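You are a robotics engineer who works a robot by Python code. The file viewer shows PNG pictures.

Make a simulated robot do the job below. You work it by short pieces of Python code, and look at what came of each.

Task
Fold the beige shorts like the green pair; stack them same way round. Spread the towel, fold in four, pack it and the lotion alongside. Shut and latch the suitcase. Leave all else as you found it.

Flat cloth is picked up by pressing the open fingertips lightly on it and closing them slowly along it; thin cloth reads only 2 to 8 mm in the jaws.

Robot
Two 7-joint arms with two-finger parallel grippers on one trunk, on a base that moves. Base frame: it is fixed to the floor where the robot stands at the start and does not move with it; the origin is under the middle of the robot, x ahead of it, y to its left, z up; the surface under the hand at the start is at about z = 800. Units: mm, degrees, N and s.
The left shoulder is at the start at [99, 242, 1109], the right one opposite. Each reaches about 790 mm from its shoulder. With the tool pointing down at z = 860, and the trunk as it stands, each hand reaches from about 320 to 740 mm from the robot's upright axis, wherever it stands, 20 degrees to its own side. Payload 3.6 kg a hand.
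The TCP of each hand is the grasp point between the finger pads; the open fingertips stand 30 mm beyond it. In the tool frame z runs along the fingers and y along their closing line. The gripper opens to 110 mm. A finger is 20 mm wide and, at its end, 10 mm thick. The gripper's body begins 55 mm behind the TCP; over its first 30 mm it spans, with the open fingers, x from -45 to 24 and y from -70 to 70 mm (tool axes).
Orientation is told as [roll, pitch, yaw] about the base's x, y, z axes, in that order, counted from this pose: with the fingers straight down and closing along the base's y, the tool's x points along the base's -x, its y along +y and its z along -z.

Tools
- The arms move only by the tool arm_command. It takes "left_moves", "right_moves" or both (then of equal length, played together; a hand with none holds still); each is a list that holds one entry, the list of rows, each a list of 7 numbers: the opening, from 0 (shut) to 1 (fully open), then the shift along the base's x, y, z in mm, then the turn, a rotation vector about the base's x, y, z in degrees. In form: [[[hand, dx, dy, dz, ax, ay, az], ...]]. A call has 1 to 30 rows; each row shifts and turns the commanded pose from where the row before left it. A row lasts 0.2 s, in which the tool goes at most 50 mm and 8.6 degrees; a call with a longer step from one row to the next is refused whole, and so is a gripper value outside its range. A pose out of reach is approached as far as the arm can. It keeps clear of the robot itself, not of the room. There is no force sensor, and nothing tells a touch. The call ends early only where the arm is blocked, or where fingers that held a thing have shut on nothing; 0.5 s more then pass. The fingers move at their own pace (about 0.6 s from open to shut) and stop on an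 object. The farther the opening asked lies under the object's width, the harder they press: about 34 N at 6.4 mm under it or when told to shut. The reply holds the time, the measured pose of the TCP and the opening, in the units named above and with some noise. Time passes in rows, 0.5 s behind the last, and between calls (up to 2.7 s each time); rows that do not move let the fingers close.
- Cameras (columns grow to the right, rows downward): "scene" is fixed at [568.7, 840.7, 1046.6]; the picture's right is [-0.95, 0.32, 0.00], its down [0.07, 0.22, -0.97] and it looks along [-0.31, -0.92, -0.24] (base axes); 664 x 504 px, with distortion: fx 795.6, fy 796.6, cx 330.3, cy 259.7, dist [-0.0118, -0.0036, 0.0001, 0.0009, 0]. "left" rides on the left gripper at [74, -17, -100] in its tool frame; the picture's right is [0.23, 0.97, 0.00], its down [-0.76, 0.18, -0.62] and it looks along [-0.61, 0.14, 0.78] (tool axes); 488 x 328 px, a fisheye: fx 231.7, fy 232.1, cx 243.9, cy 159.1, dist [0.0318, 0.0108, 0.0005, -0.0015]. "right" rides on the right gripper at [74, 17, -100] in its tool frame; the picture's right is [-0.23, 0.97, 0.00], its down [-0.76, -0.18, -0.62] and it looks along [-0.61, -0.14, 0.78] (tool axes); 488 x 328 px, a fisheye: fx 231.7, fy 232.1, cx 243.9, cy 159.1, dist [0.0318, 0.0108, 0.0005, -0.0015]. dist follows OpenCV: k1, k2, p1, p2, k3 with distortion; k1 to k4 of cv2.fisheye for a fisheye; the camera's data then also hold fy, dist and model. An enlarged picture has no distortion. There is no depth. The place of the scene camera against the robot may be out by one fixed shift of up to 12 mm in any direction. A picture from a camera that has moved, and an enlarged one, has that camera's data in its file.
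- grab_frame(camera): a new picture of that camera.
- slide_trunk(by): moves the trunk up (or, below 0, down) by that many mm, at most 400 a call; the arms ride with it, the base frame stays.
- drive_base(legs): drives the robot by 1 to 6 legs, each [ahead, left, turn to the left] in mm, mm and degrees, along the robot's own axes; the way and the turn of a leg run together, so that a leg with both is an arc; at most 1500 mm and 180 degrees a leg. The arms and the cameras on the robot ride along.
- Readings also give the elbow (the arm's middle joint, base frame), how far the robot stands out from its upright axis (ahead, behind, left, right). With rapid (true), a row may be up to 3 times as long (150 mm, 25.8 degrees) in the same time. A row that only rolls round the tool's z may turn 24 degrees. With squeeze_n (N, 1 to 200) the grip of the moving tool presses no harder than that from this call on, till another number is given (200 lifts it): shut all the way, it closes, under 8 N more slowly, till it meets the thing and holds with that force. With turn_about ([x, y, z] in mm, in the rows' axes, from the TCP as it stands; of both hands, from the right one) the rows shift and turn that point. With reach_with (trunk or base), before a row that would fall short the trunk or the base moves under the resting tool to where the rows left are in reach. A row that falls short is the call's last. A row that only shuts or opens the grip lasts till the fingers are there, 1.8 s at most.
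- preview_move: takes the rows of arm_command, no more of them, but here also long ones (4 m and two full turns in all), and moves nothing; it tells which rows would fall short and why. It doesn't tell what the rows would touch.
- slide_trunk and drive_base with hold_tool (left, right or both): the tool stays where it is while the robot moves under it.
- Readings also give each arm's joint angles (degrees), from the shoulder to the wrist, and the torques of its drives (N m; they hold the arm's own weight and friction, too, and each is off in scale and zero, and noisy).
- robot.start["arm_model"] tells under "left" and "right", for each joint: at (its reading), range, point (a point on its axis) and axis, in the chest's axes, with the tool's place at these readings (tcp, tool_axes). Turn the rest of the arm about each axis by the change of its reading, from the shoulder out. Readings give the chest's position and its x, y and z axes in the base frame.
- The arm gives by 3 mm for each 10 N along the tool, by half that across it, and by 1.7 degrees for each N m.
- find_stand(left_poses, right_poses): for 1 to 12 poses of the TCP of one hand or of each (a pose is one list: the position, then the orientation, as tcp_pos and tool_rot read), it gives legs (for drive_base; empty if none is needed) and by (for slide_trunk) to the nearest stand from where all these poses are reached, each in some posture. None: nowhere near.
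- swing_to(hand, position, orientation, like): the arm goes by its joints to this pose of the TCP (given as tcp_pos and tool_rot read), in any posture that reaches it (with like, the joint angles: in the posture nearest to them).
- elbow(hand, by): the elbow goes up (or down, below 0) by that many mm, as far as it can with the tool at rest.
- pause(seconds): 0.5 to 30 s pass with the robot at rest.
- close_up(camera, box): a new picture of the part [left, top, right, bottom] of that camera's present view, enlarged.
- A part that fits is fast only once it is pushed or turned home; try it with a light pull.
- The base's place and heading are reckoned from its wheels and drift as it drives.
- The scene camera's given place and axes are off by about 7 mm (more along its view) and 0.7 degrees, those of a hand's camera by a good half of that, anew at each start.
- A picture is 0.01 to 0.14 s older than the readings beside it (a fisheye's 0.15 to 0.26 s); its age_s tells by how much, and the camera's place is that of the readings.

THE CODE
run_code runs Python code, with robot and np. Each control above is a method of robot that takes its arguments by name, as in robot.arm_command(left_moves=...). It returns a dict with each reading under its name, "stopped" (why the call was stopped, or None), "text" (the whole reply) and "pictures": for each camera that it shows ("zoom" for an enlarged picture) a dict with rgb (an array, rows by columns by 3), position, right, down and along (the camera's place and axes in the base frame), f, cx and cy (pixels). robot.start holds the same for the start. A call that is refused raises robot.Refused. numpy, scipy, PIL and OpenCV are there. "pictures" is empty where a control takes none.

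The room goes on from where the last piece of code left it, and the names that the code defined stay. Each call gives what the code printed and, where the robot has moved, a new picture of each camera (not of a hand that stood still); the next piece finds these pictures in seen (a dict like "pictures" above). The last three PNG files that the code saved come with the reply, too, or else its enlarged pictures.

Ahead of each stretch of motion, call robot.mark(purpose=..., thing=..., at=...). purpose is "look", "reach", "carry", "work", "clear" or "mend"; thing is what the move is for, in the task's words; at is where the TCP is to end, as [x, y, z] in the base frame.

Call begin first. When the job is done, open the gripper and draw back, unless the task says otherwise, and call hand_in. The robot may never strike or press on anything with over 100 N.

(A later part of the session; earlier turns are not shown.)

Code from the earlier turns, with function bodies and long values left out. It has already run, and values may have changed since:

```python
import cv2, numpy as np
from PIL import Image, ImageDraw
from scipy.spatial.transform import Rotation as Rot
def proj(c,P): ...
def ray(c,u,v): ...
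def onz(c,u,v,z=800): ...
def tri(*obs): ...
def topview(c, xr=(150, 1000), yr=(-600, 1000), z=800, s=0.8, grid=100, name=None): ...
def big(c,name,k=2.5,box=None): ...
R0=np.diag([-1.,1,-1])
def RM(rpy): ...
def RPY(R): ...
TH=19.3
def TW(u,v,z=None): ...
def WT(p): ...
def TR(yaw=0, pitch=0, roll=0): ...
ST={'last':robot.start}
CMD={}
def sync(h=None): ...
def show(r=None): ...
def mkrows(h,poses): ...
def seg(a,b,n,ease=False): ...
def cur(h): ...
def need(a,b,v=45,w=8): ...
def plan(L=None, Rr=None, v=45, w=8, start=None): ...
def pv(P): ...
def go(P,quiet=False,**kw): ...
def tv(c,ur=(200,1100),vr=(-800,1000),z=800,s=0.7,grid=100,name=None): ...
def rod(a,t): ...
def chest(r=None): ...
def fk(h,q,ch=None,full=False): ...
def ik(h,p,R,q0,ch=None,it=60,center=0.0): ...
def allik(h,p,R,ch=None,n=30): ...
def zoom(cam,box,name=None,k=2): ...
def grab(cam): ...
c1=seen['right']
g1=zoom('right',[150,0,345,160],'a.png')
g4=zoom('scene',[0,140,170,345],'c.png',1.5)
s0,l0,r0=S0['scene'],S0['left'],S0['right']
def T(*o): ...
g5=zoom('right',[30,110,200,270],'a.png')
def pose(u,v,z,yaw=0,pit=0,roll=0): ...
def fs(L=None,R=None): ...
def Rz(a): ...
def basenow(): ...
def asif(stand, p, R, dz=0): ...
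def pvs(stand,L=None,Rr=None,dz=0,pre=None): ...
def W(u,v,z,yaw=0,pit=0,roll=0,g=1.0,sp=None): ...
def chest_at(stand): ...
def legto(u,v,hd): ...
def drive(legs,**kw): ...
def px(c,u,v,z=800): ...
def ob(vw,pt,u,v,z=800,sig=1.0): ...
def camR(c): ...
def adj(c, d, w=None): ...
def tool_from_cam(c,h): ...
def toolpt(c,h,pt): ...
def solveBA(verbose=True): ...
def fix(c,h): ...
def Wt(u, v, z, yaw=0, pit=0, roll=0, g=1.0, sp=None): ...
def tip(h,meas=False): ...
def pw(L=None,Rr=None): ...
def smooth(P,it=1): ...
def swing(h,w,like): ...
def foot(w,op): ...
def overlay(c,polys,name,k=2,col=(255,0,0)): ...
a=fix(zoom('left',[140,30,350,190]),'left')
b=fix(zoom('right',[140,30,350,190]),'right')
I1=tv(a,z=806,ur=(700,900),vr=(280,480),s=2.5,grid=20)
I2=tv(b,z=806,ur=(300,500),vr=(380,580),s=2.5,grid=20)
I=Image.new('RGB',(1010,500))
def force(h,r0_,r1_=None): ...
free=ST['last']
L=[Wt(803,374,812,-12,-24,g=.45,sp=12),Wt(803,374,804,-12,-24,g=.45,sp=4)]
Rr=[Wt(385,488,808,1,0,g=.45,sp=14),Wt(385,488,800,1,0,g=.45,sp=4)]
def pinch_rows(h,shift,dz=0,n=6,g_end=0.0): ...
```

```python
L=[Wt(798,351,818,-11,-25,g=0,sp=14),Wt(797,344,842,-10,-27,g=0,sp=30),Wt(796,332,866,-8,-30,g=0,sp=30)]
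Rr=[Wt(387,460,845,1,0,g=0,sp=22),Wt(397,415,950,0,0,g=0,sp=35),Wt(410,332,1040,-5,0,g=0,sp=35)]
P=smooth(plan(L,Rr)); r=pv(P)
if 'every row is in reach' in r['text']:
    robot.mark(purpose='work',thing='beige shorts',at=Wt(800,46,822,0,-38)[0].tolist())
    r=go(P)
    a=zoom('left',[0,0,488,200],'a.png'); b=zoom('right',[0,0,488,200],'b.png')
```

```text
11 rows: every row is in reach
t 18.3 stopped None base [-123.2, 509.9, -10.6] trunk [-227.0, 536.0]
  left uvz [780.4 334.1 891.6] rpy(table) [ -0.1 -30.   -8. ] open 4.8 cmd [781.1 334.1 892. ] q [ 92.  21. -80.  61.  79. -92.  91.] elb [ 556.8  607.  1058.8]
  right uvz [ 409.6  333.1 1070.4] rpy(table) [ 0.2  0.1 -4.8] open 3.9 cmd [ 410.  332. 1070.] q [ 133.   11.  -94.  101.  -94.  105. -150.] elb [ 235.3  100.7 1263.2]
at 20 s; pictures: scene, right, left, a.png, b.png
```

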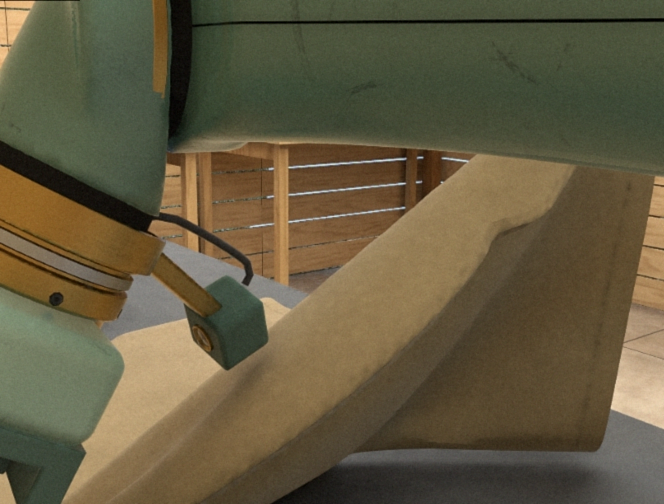

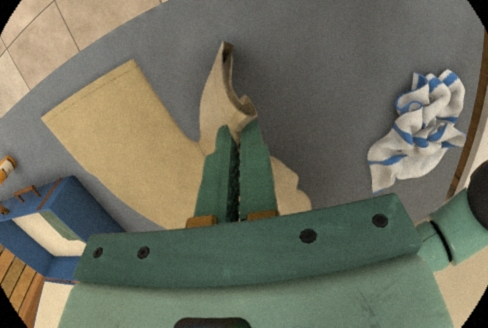

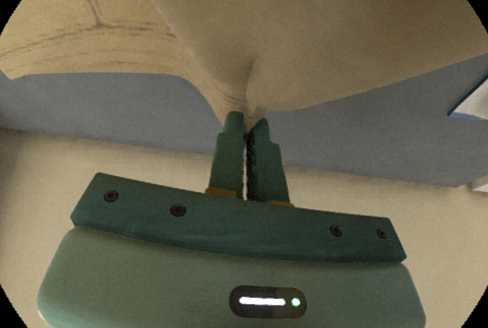

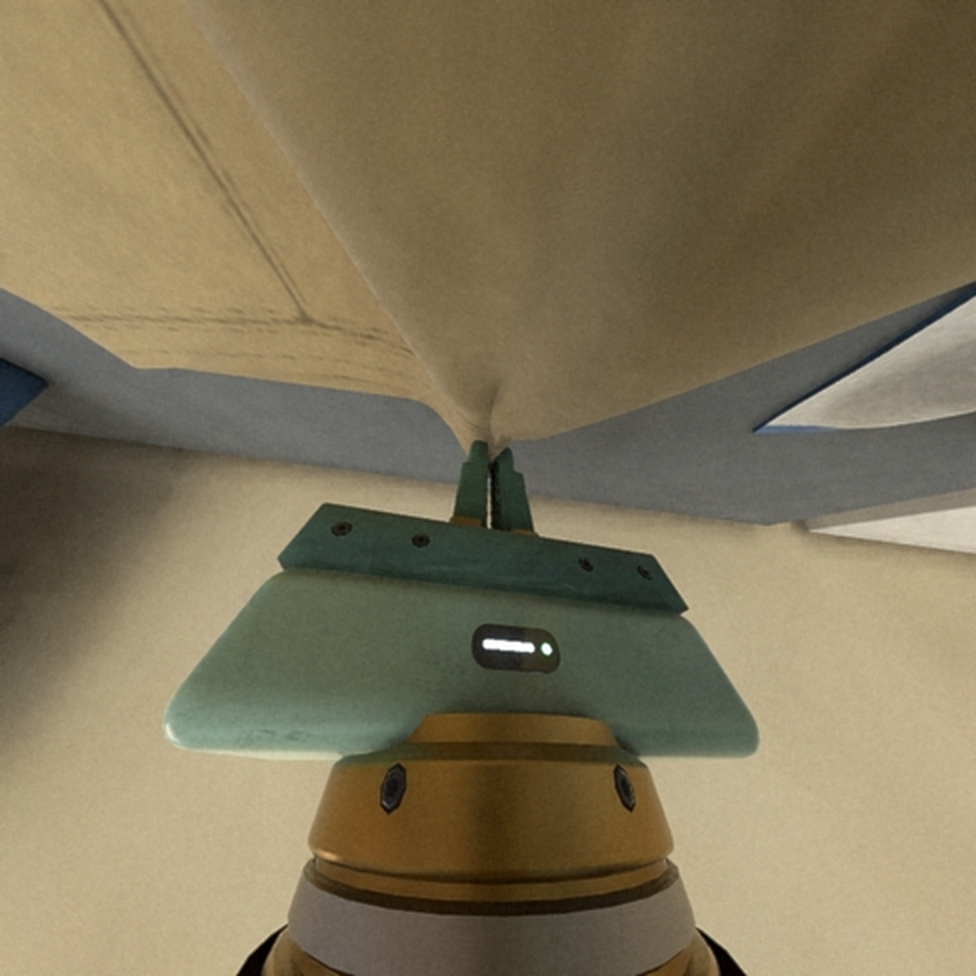

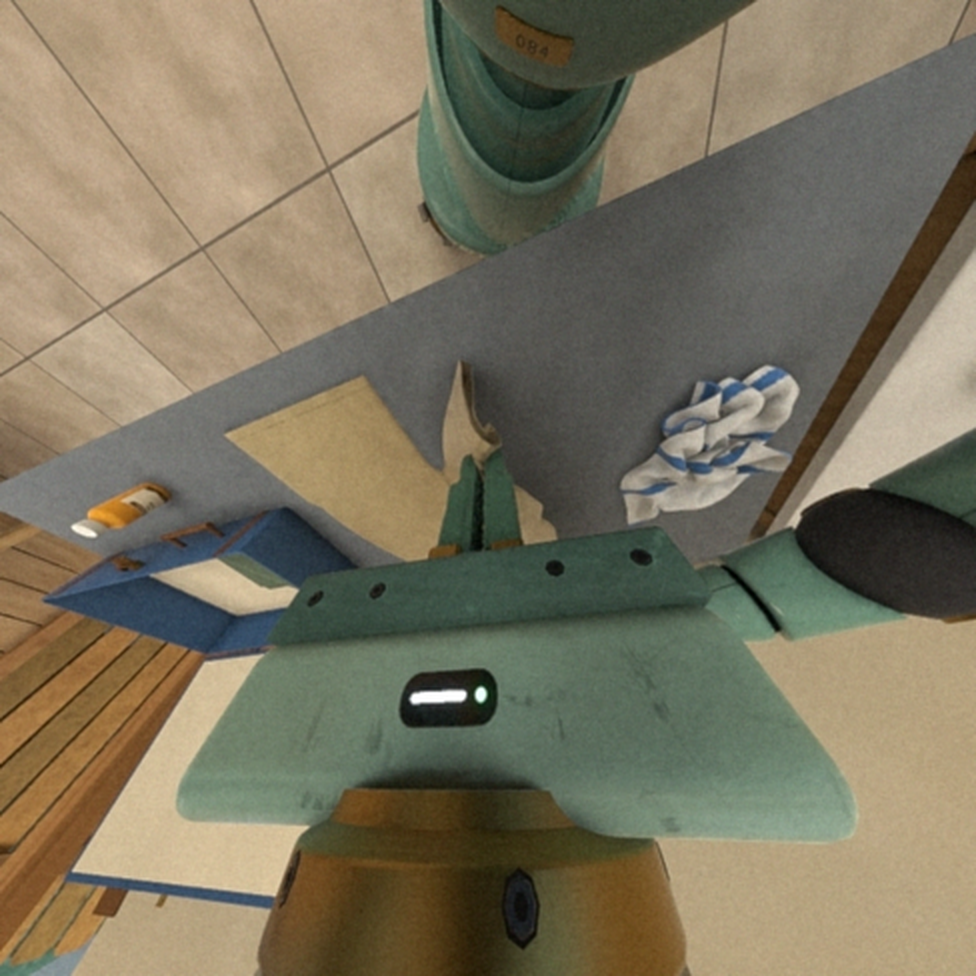

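```python
b,h=basenow(); s=WT(b[:2])
r=drive([legto(s[0],s[1]-270,h-TH)])
for h in ('left','right'): print(h,tip(h,True))
a=fix(zoom('left',[0,0,488,200],'a.png'),'left'); b=fix(zoom('right',[0,0,400,200],'b.png'),'right')
tv(b,z=803,ur=(250,900),vr=(-300,400),s=1.4,grid=50,name='c.png')
```

```text
t 23.2 stopped None base [-30.6, 255.3, -10.5] trunk [-227.0, 536.0]
  left uvz [786.7  70.2 891.8] rpy(table) [ -0.1 -30.   -7.7] open 4.8 cmd [786.7  70.2 891.8] q [ 92.  21. -80.  62.  79. -92.  92.] elb [ 561.7  342.7 1059. ]
  right uvz [ 416.    66.6 1070.3] rpy(table) [ 0.2  0.1 -4.5] open 3.9 cmd [ 416.    66.6 1070.3] q [ 133.   11.  -94.  101.  -94.  105. -150.] elb [ 242.7 -166.7 1263.2]
  stand [ 55.5 251.1] -29.8
left [801.6  68.2 865.8]
right [ 415.9   66.7 1040.3]
at 24 s; pictures: scene, right, left, a.png, b.png, c.png
```

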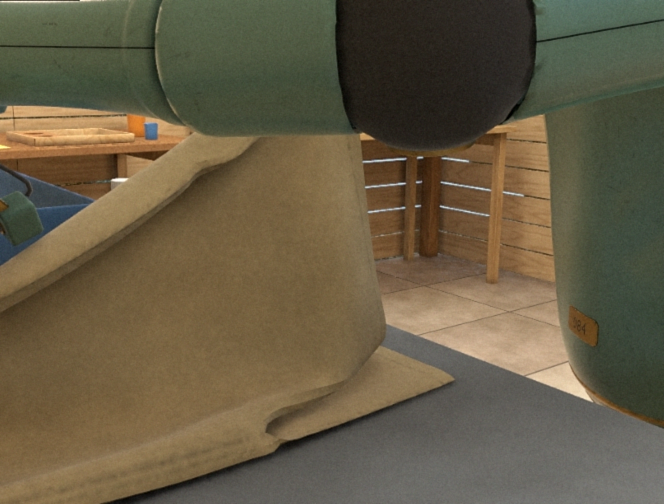

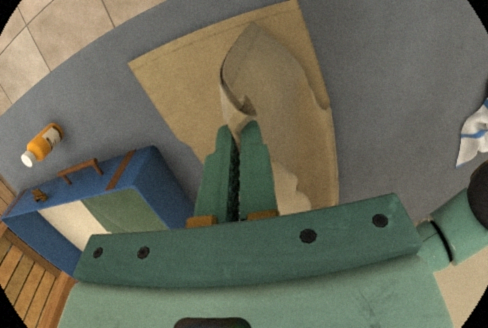

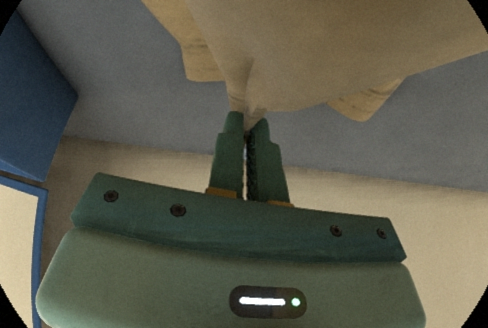

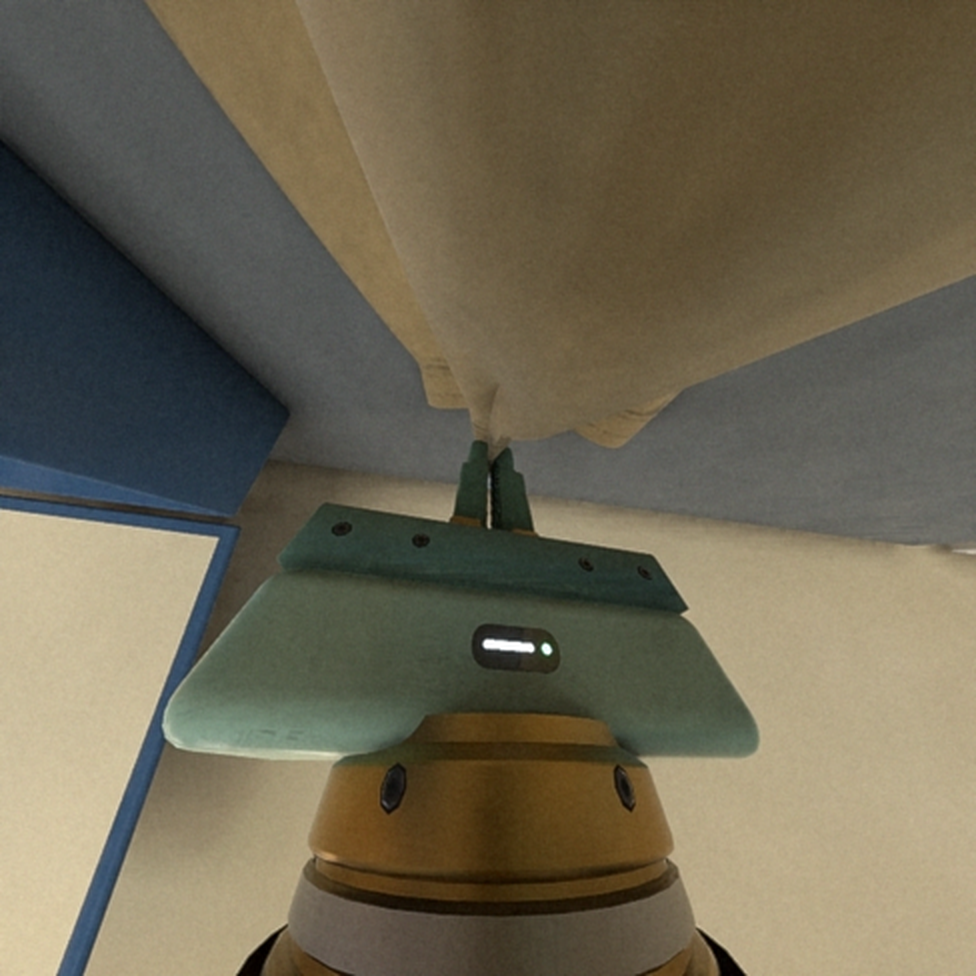

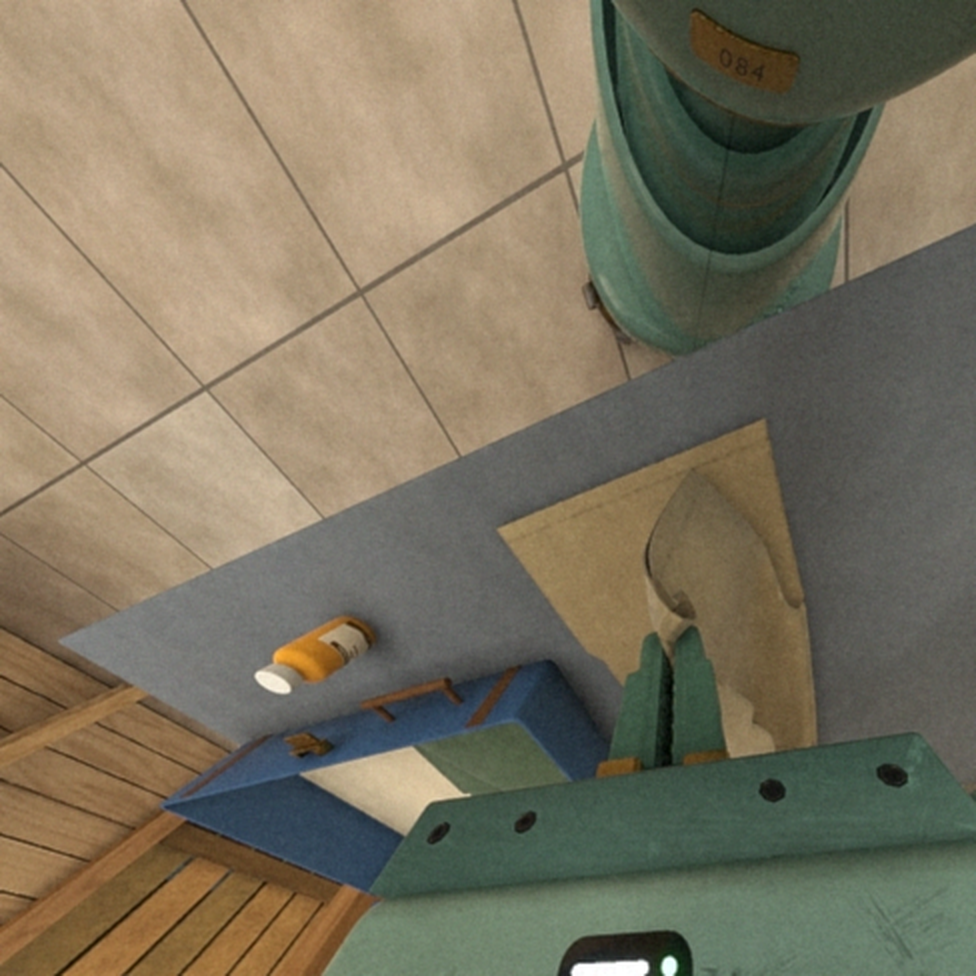

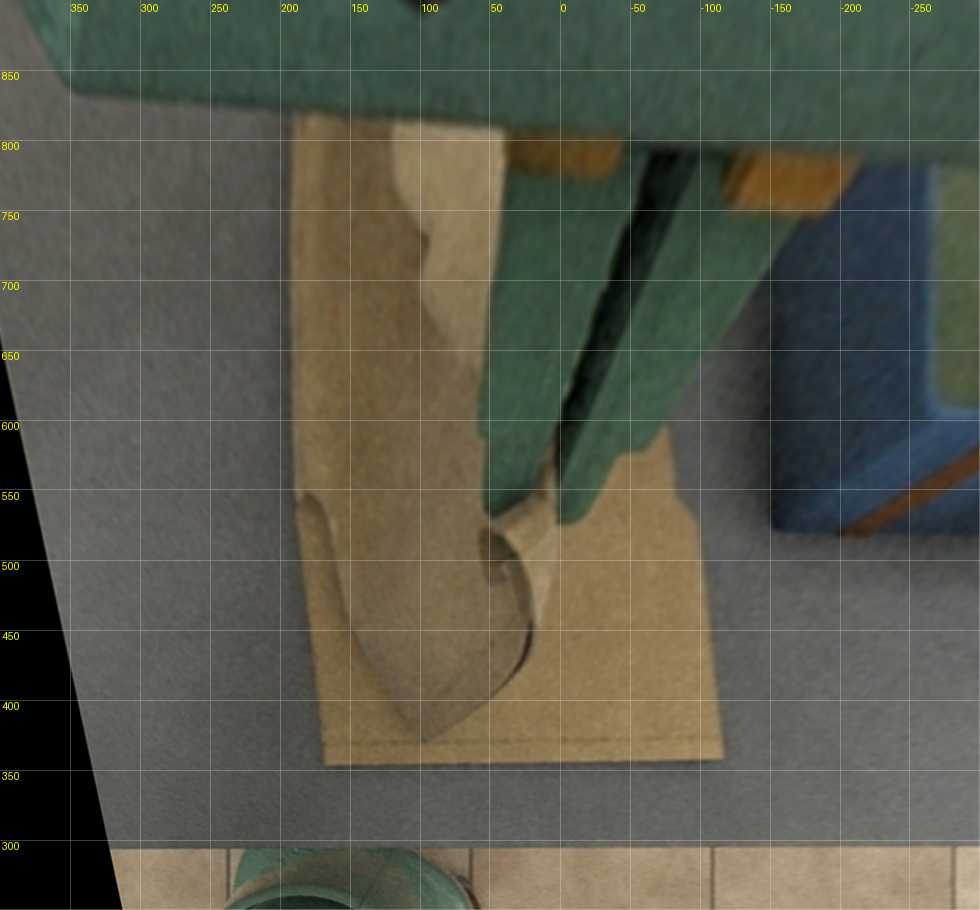

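```python
sc=fix(seen['scene'],'scene')
print('hanging corner',T((sc,385,343),(b,697/2,468/2)))
print('lower inner hem',T((sc,454,378),(b,766/2,419/2)), WT(onz(b,766/2,419/2,803)))
print('lower outer hem',WT(onz(b,497/2,528/2,805)))
print('waist corner R',WT(onz(a,428/2,407/2,808)),'fold at waist',WT(onz(a,622/2,447/2,812)))
zoom('scene',[230,280,470,470],'a.png',1.5)
```

```text
hanging corner (array([371.5, 100.6, 816.7]), [1.2, 1.2])
lower inner hem (array([356.1, 169.1, 803.6]), [1.1, 1.1]) [355.4 170.1 803. ]
lower outer hem [ 358.6 -113.7  805. ]
waist corner R [832.5   9.2 808. ] fold at waist [846.2 192.4 812. ]
at 24 s; pictures: a.png
```

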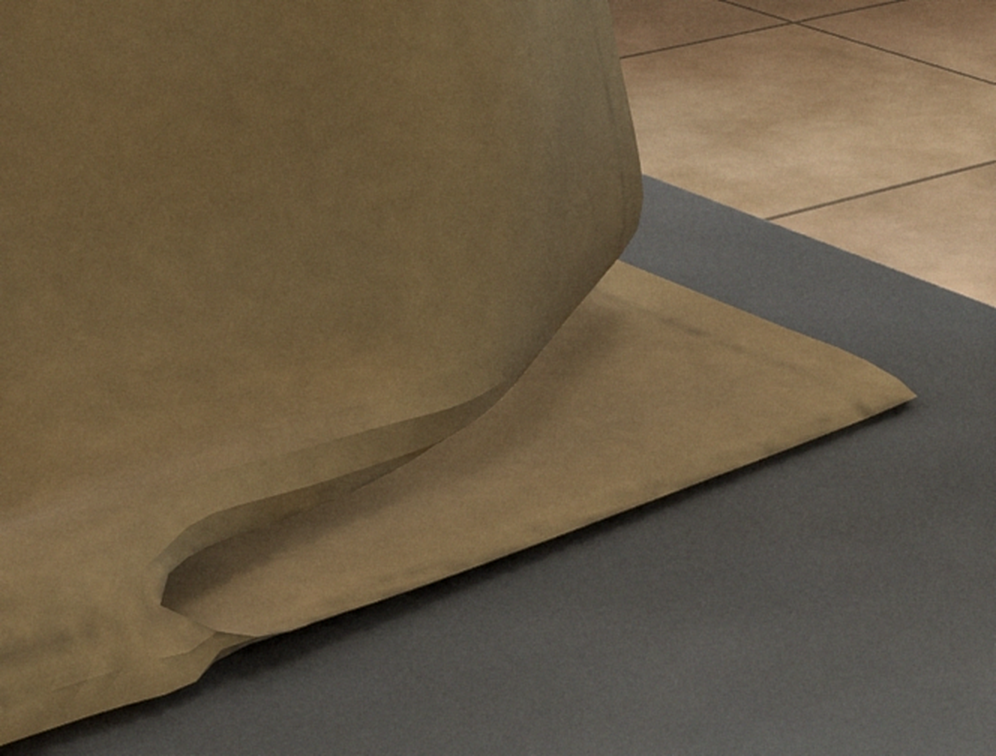

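```python
L=[Wt(802,85,872,-7,-31,g=0),Wt(803,78,866,-6,-32,g=0),Wt(803,58,836,-3,-36,g=0),Wt(803,50,822,0,-38,g=0)]
Rr=[Wt(398,158,1032,-5,0,g=0,sp=24),Wt(394,122,992,-6,0,3,g=0,sp=24),Wt(392,-35,842,-11,0,17,g=0,sp=28),Wt(392,-66,822,-12,0,20,g=0,sp=16)]
P=plan(L,Rr); P['right'].insert(4,P['right'][3]); P['left'].insert(4,P['left'][3]); P=smooth(P); r=pv(P)
if 'every row is in reach' in r['text']:
    r=go(P)
    a=fix(zoom('left',[0,0,488,200],'a.png'),'left'); b=fix(zoom('right',[0,0,488,200],'b.png'),'right')
```

```text
19 rows: every row is in reach
t 28.3 stopped None base [-30.6, 255.3, -10.5] trunk [-227.0, 536.0]
  left uvz [783.7  50.4 846.7] rpy(table) [ -0.1 -38.1   0.1] open 4.8 cmd [784.5  50.  845.6] q [ 88.  15. -84.  57.  65. -88. 104.] elb [ 547.3  312.7 1033. ]
  right uvz [390.2 -75.8 850.8] rpy(table) [ 19.8   0.  -12. ] open 3.9 cmd [389.9 -76.  850.2] q [ 102.   43. -104.  112. -102.   72. -153.] elb [ 142.6 -294.5 1101.1]
at 29 s; pictures: scene, right, left, a.png, b.png
```

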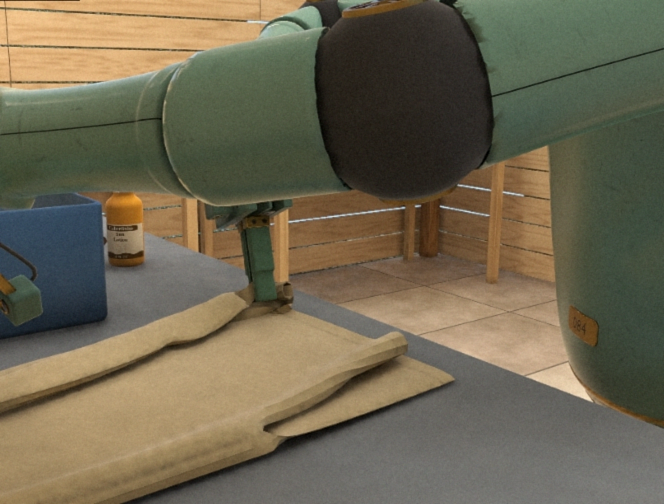

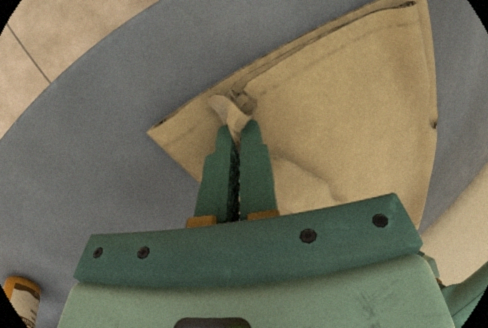

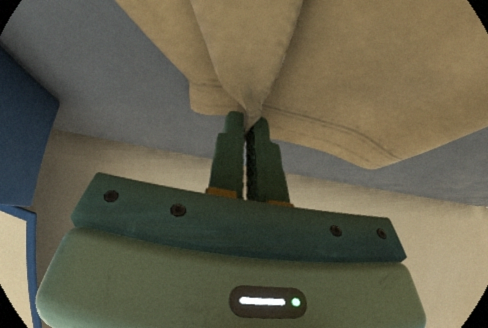

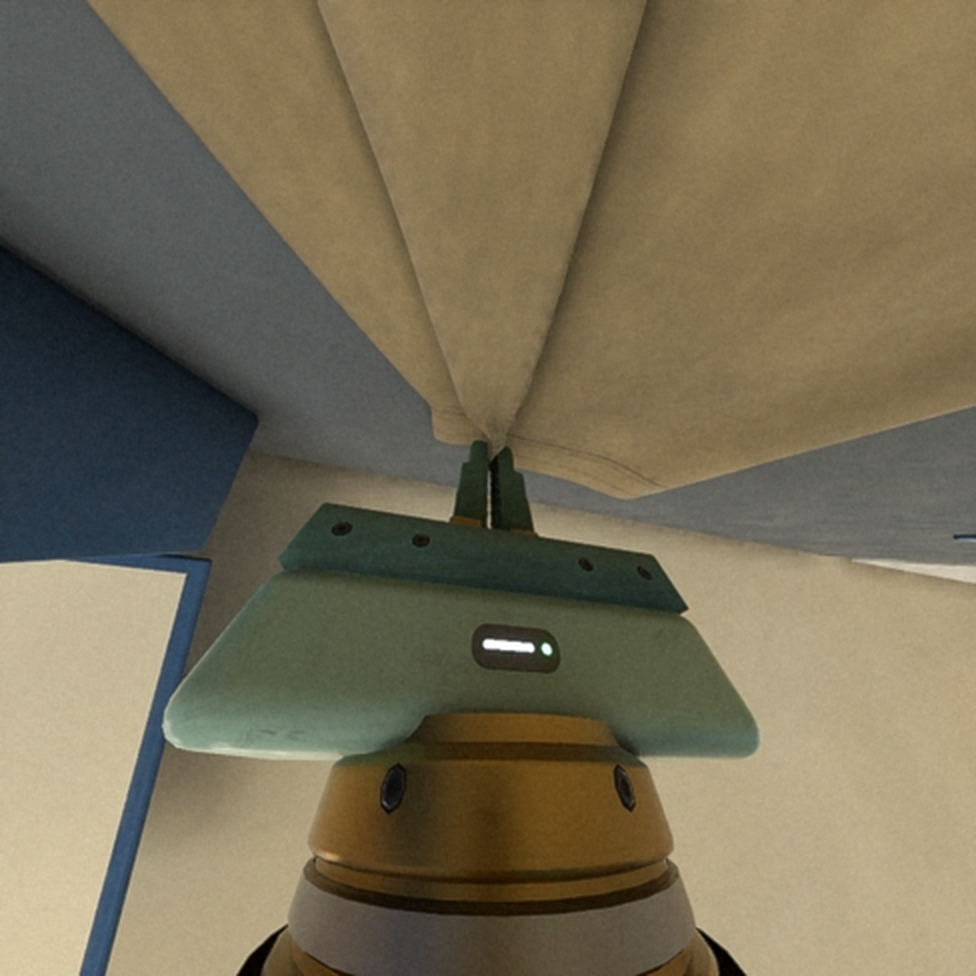

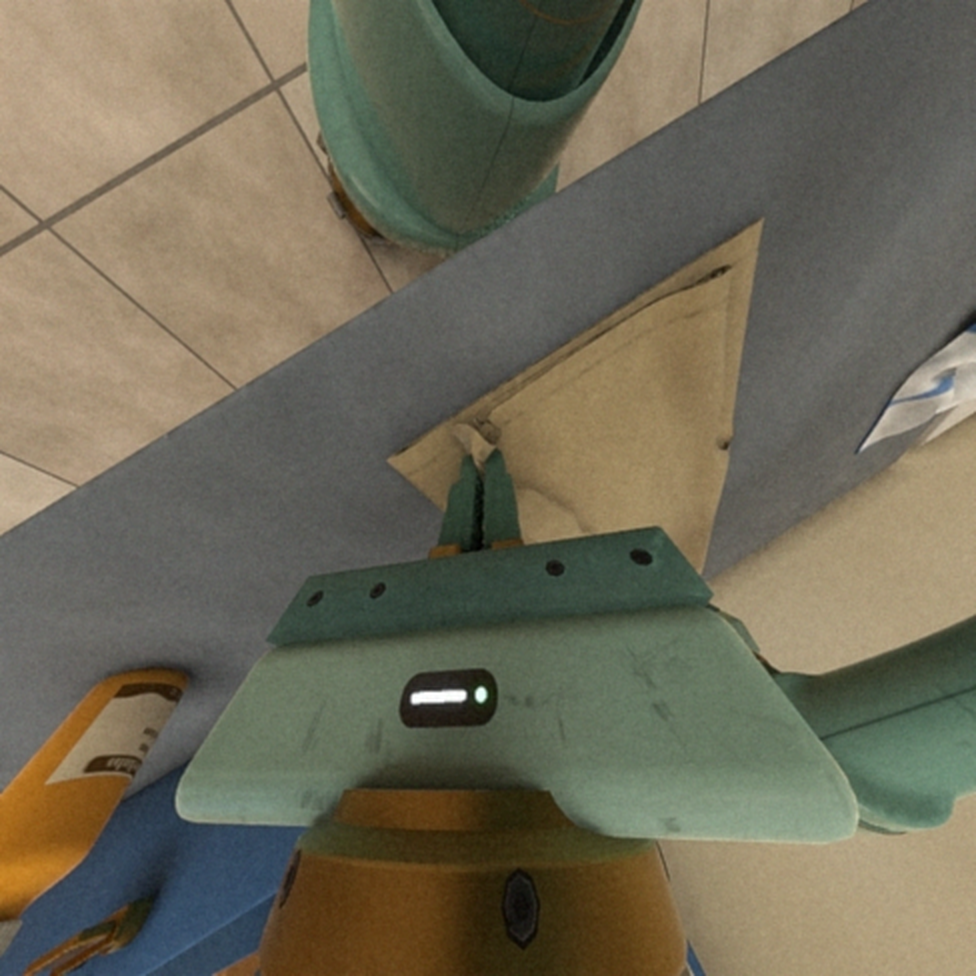

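```python
zoom('scene',[0,240,320,480],'a.png',1.5)
b2=fix(zoom('right',[130,0,450,220],'b.png'),'right')
tv(b2,z=808,ur=(300,700),vr=(-200,300),s=2,grid=50,name='c.png')
```

```text
at 29 s; pictures: a.png, b.png, c.png
```

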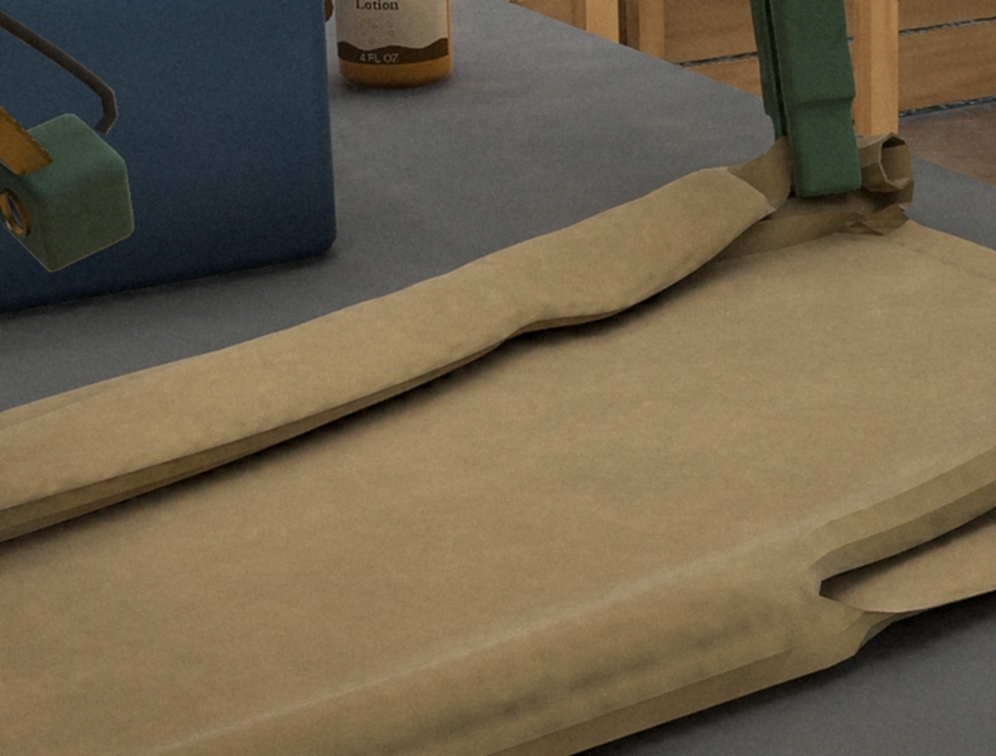

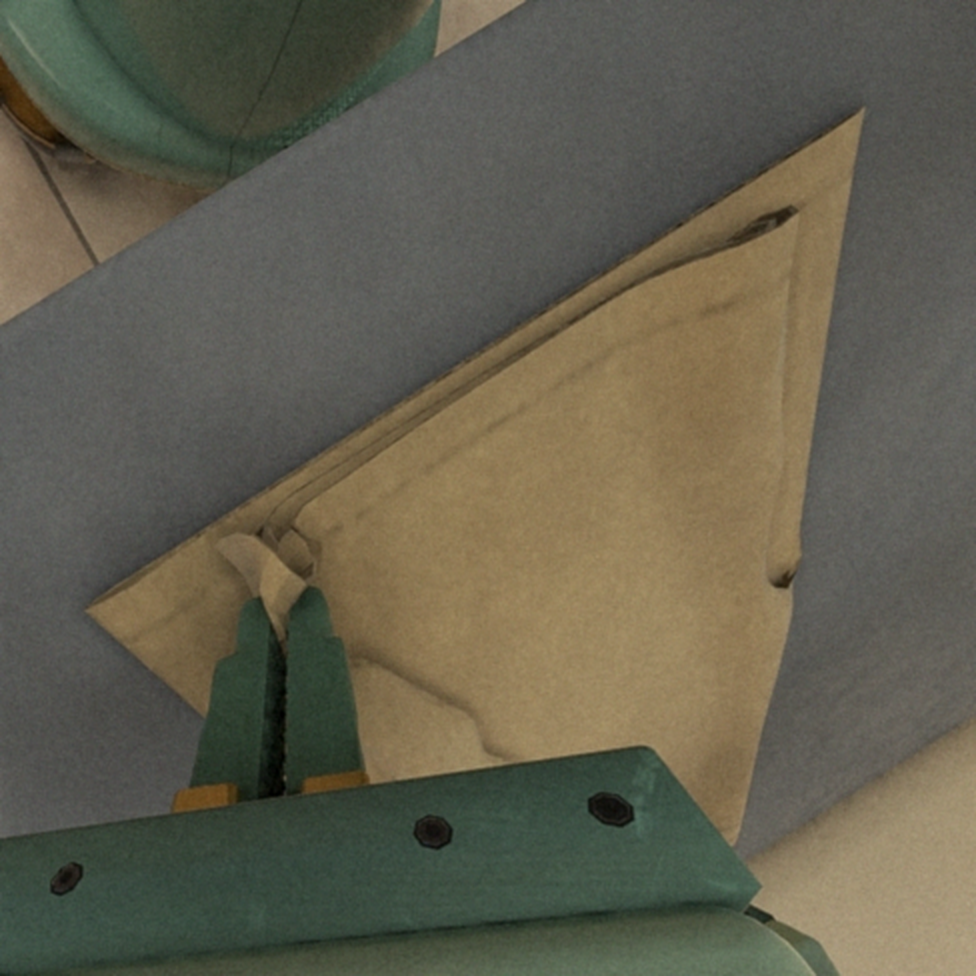

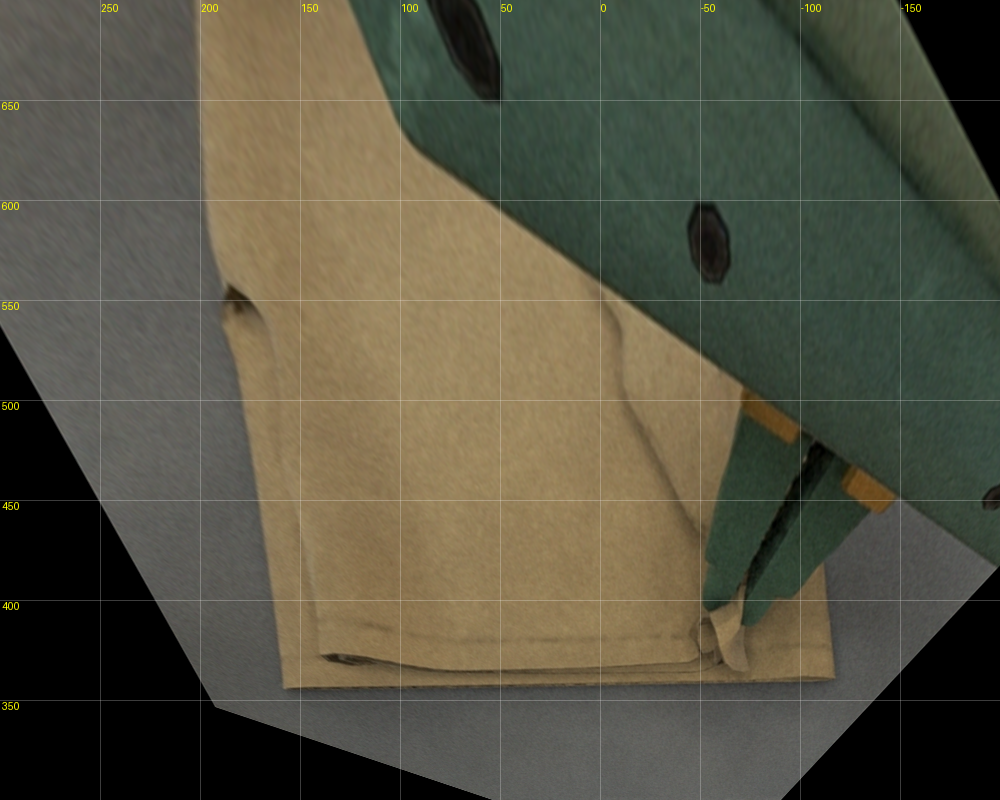

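```python
L=[Wt(803,46,824,0,-42,12,g=0,sp=12),Wt(803,40,827,0,-42,12,g=.25,sp=6),Wt(801,-12,824,-3,-42,8,g=.25,sp=18),Wt(790,-25,870,-8,-42,0,g=.3,sp=25)]
Rr=[Wt(388,-70,824,-14,0,44,g=0,sp=12),Wt(388,-78,834,-14,0,44,g=.22,sp=6),Wt(388,-128,828,-15,0,40,g=.22,sp=18),Wt(390,-140,885,-18,0,22,g=.3,sp=25)]
P=plan(L,Rr); r=pv(P)
if 'every row is in reach' in r['text']:
    robot.mark(purpose='clear',thing='beige shorts',at=Rr[-1][0].tolist())
    r=go(P)
    a=fix(zoom('left',[0,0,488,200],'a.png'),'left'); b=fix(zoom('right',[130,0,488,220],'b.png'),'right')
```

```text
13 rows: left hand would fall short: row 10 (row 10: the arm is stretched; short by 10.0 mm and 1.0 degrees; another posture of the arm reaches the last pose; with reach_with the robot looks for a place from which the rows are in reach)
right hand would fall short: row 4, 8, 9, 10 (row 4: joint 7 at its end (1 is at the shoulder); short by 1.0 mm and 3.0 degrees; another posture of the arm reaches the last pose; with reach_with the robot looks for a place from which the rows are in reach)
at 29 s; pictures: scene
```

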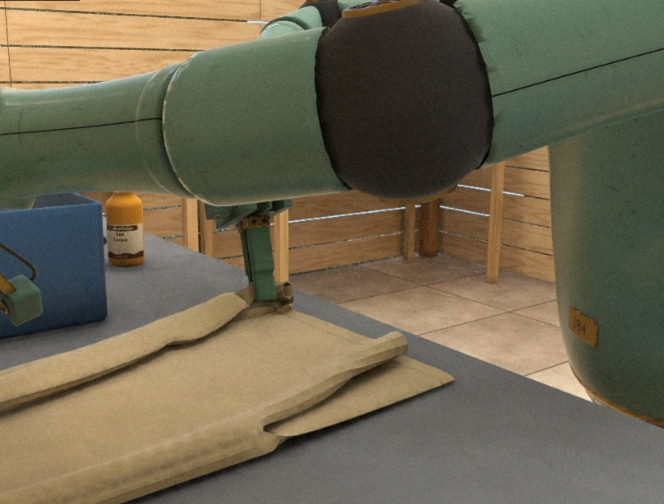

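```python
L=[Wt(803,46,824,-2,-42,10,g=0,sp=12),Wt(803,40,827,-2,-42,10,g=.25,sp=6),Wt(798,-10,824,-8,-42,3,g=.25,sp=18),Wt(780,-20,865,-12,-42,0,g=.3,sp=25)]
Rr=[Wt(388,-70,824,-20,-3,38,g=0,sp=12),Wt(388,-78,833,-21,-3,38,g=.22,sp=6),Wt(388,-128,826,-26,-3,32,g=.22,sp=18),Wt(390,-140,885,-30,0,15,g=.3,sp=25)]
P=plan(L,Rr); r=pv(P)
if 'every row is in reach' in r['text']:
    robot.mark(purpose='clear',thing='beige shorts',at=Rr[-1][0].tolist())
    r=go(P)
    a=fix(zoom('left',[0,0,488,200],'a.png'),'left'); b=fix(zoom('right',[130,0,488,220],'b.png'),'right')
```

```text
11 rows: every row is in reach
t 32.0 stopped None base [-30.6, 255.3, -10.5] trunk [-227.0, 536.0]
  left uvz [760.5 -15.9 887.5] rpy(table) [ -0.1 -41.9 -11.9] open 33.3 cmd [760.4 -15.8 887.3] q [ 92.  10. -85.  56.  64. -83.  97.] elb [ 540.   283.3 1051.8]
  right uvz [ 386.7 -146.5  915.2] rpy(table) [ 15.1  -0.1 -30. ] open 32.7 cmd [ 386.1 -146.7  914. ] q [ 110.   51. -101.  112. -104.   83. -145.] elb [  99.3 -309.3 1131.2]
at 32 s; pictures: scene, right, left, a.png, b.png
```

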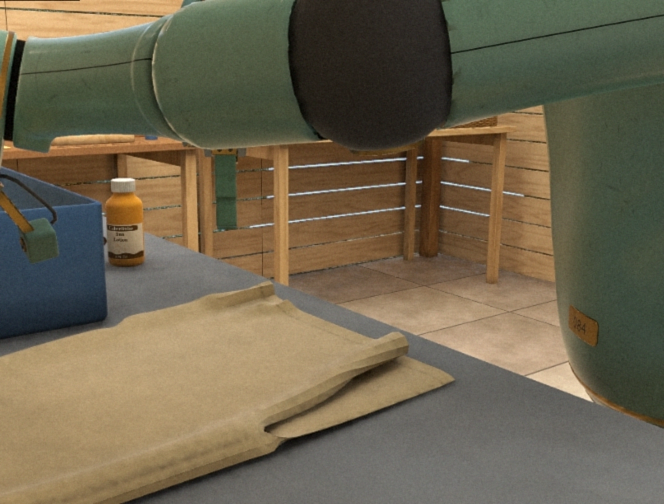

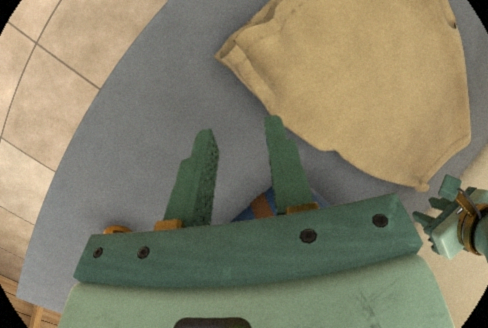

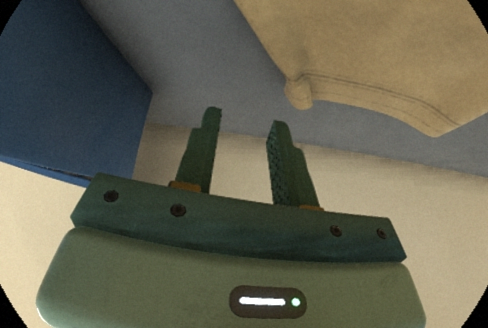

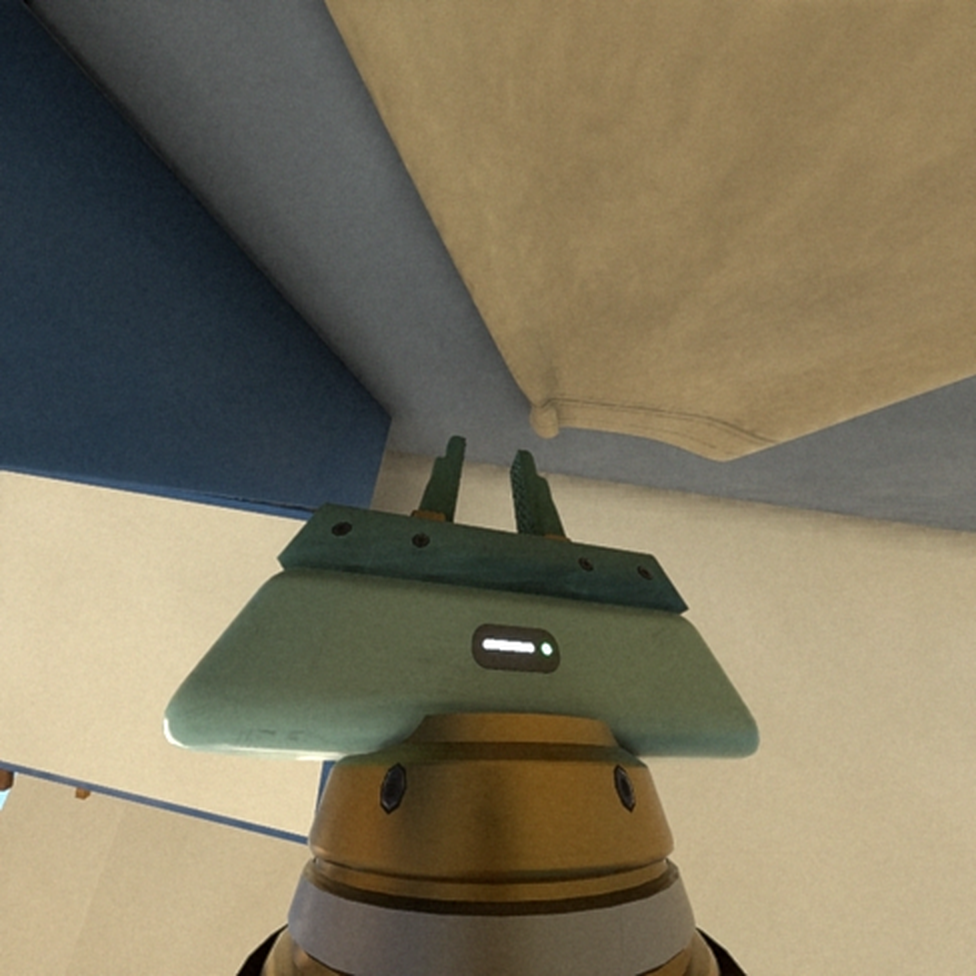

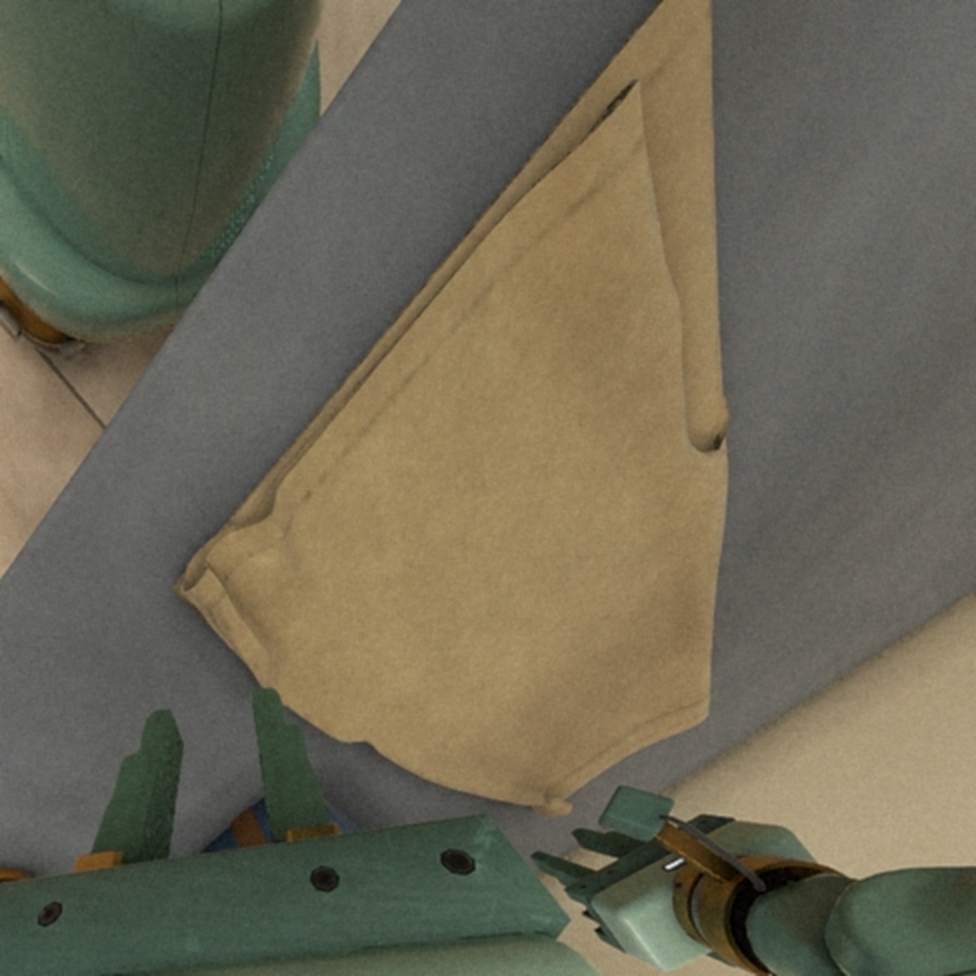

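```python
k1=b
tv(k1,z=808,ur=(300,900),vr=(-250,300),s=1.6,grid=50,name='a.png')
G=fix(g1,'right')
tv(G,z=820,name='b.png',ur=(480,900),vr=(-600,-100),s=2,grid=50)
C1=fix(c1,'right'); G5=fix(g5,'right')
for z in (804,808,812): print(z,'floor corners',WT(onz(G5,456/2,216/2,z)),WT(onz(G5,857/2,461/2,z)))
for z in (910,915,920): print(z,'rim near right',WT(onz(G5,283/2,333/2,z)))
sc=fix(s0,'scene'); G4=fix(g4,'scene')
pb=onz(G4,438/1.5,652/1.5,801); print('corner bottom',WT(pb))
d=ray(G4,415/1.5,230/1.5); t=((pb-G4['position'])[:2]@d[:2])/(d[:2]@d[:2]); print('corner top',WT(G4['position']+t*d))
pl=onz(G4,512/1.5,455/1.5,800); print('lotion base',WT(pl))
d=ray(G4,497/1.5,146/1.5); t=((pl-G4['position'])[:2]@d[:2])/(d[:2]@d[:2]); print('lotion top',WT(G4['position']+t*d),'dia',137/1.5/G4['f']*t)
```

```text
804 floor corners [ 551. -743.  804.] [ 890.6 -747.1  804. ]
808 floor corners [ 550.3 -737.9  808. ] [ 886.6 -742.   808. ]
812 floor corners [ 549.6 -732.8  812. ] [ 882.6 -736.9  812. ]
910 rim near right [ 526.2 -760.6  910. ]
915 rim near right [ 525.4 -751.7  915. ]
920 rim near right [ 524.7 -742.8  920. ]
corner bottom [ 521.8 -157.7  801. ]
corner top [ 521.  -157.4  918.2]
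lotion base [ 414.9 -363.   800. ]
lotion top [ 414.3 -362.8  908.8] dia 48.633690164617285
at 32 s; pictures: a.png, b.png
```

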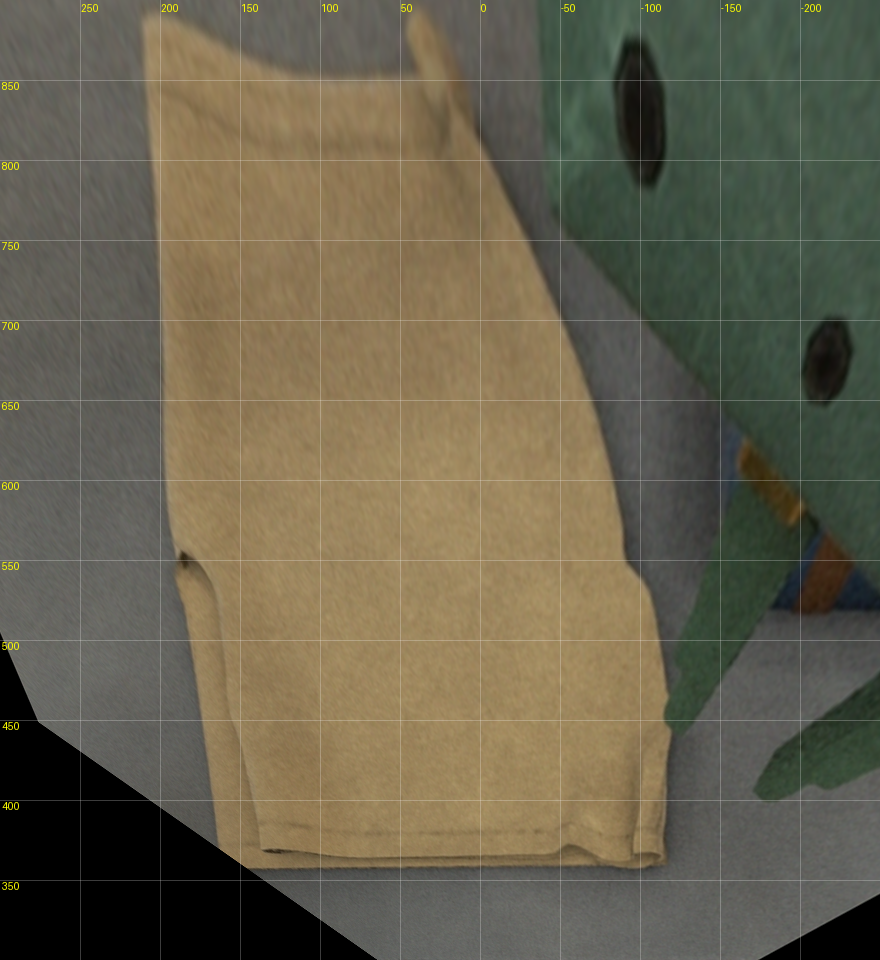

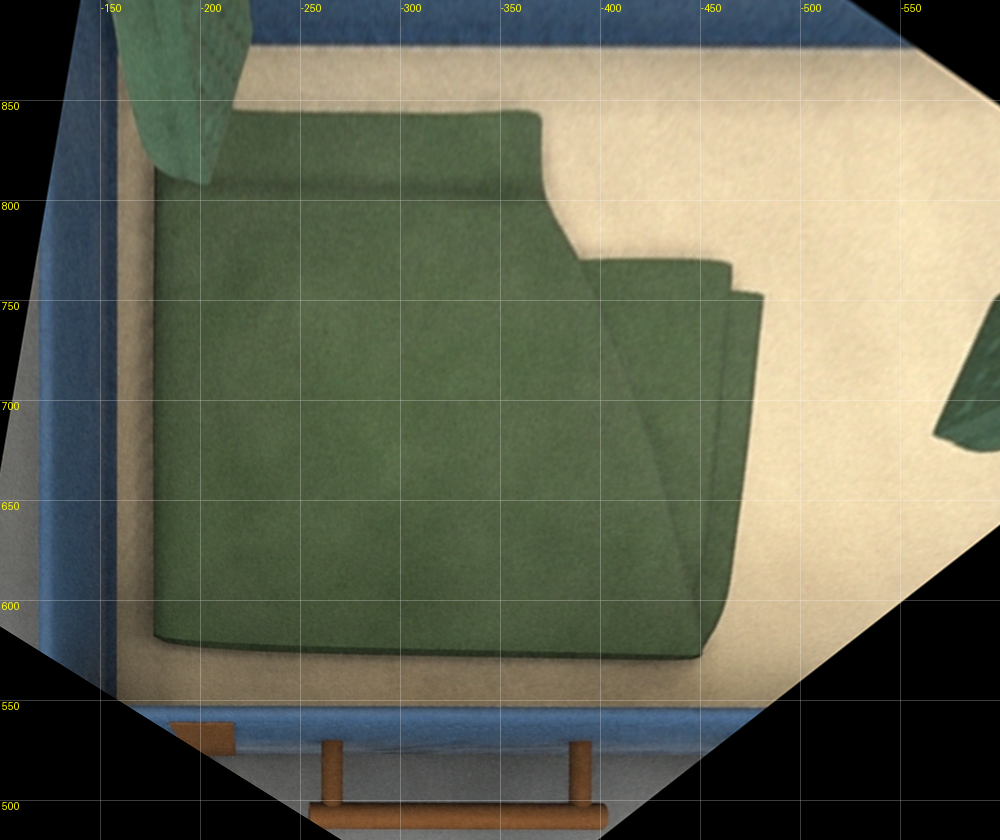

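```python
def Wf(u,v,z,yaw=-90,tilt=0,g=0,sp=None,az=0):
    # yaw first, then a tilt of the fingers toward the table direction az
    R=Rz(TH+az)@Rot.from_euler('y',-tilt,degrees=True).as_matrix()@Rz(yaw-az)@R0
    w=(TW(u,v,z)-30*R[:,2],R,g); return w+(sp,) if sp else w
L=[Wf(600,150,885,-75,8,.5),Wf(572,163,845,-90,0,.5,sp=25)]
Rr=[Wf(520,-70,885,-75,0,.5),Wf(570,-60,845,-90,0,.5,sp=25)]
P=smooth(plan(L,Rr)); r=pv(P)
def Wr(x,y,z,tilt,g=0,sp=None,yaw=-90):
    # pose given in the robot's own axes
    b,h=basenow(); p=WT(b+Rz(h)@np.array([x,y,z])); return Wf(*p,yaw+h-TH,tilt,g,sp,az=h-TH)
L2=L+[Wf(572,163,805),Wf(590,165,1000,-90,15),Wf(650,150,1130,-100,40,az=-10),Wr(640,173,1230,60)]
R2=Rr+[Wf(570,-60,805),Wf(588,-58,1000,-90,15),Wf(612,-70,1130,-100,40,az=-10),Wr(640,-50,1230,60)]
pw(L2,R2)
if 'every row is in reach' in r['text']:
    robot.mark(purpose='reach',thing='beige shorts',at=Wf(570,-60,805)[0].tolist())
    r=go(P)
    a=fix(zoom('left',[100,0,390,190]),'left'); b=fix(zoom('right',[100,0,390,190]),'right')
    overlay(a,foot(Wf(572,163,808),55),'a.png'); overlay(b,foot(Wf(570,-60,808),55),'b.png')
```

```text
12 rows: every row is in reach
every row is in reach
t 34.9 stopped None base [-30.6, 255.3, -10.5] trunk [-227.0, 536.0]
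  left uvz [572.4 162.9 874.7] rpy(table) [  0.   -0.1 -90. ] open 55.2 cmd [572. 163. 875.] q [  92.   42.  -84.  108.  118. -111.   41.] elb [ 568.4  452.5 1065. ]
  right uvz [569.8 -58.8 876. ] rpy(table) [ -0.2  -0.2 -90. ] open 55.8 cmd [570. -60. 875.] q [ 105.    3. -103.   59. -111.   96.  -94.] elb [ 299.8 -151.7 1113.2]
at 35 s; pictures: scene, right, left, a.png, b.png
```

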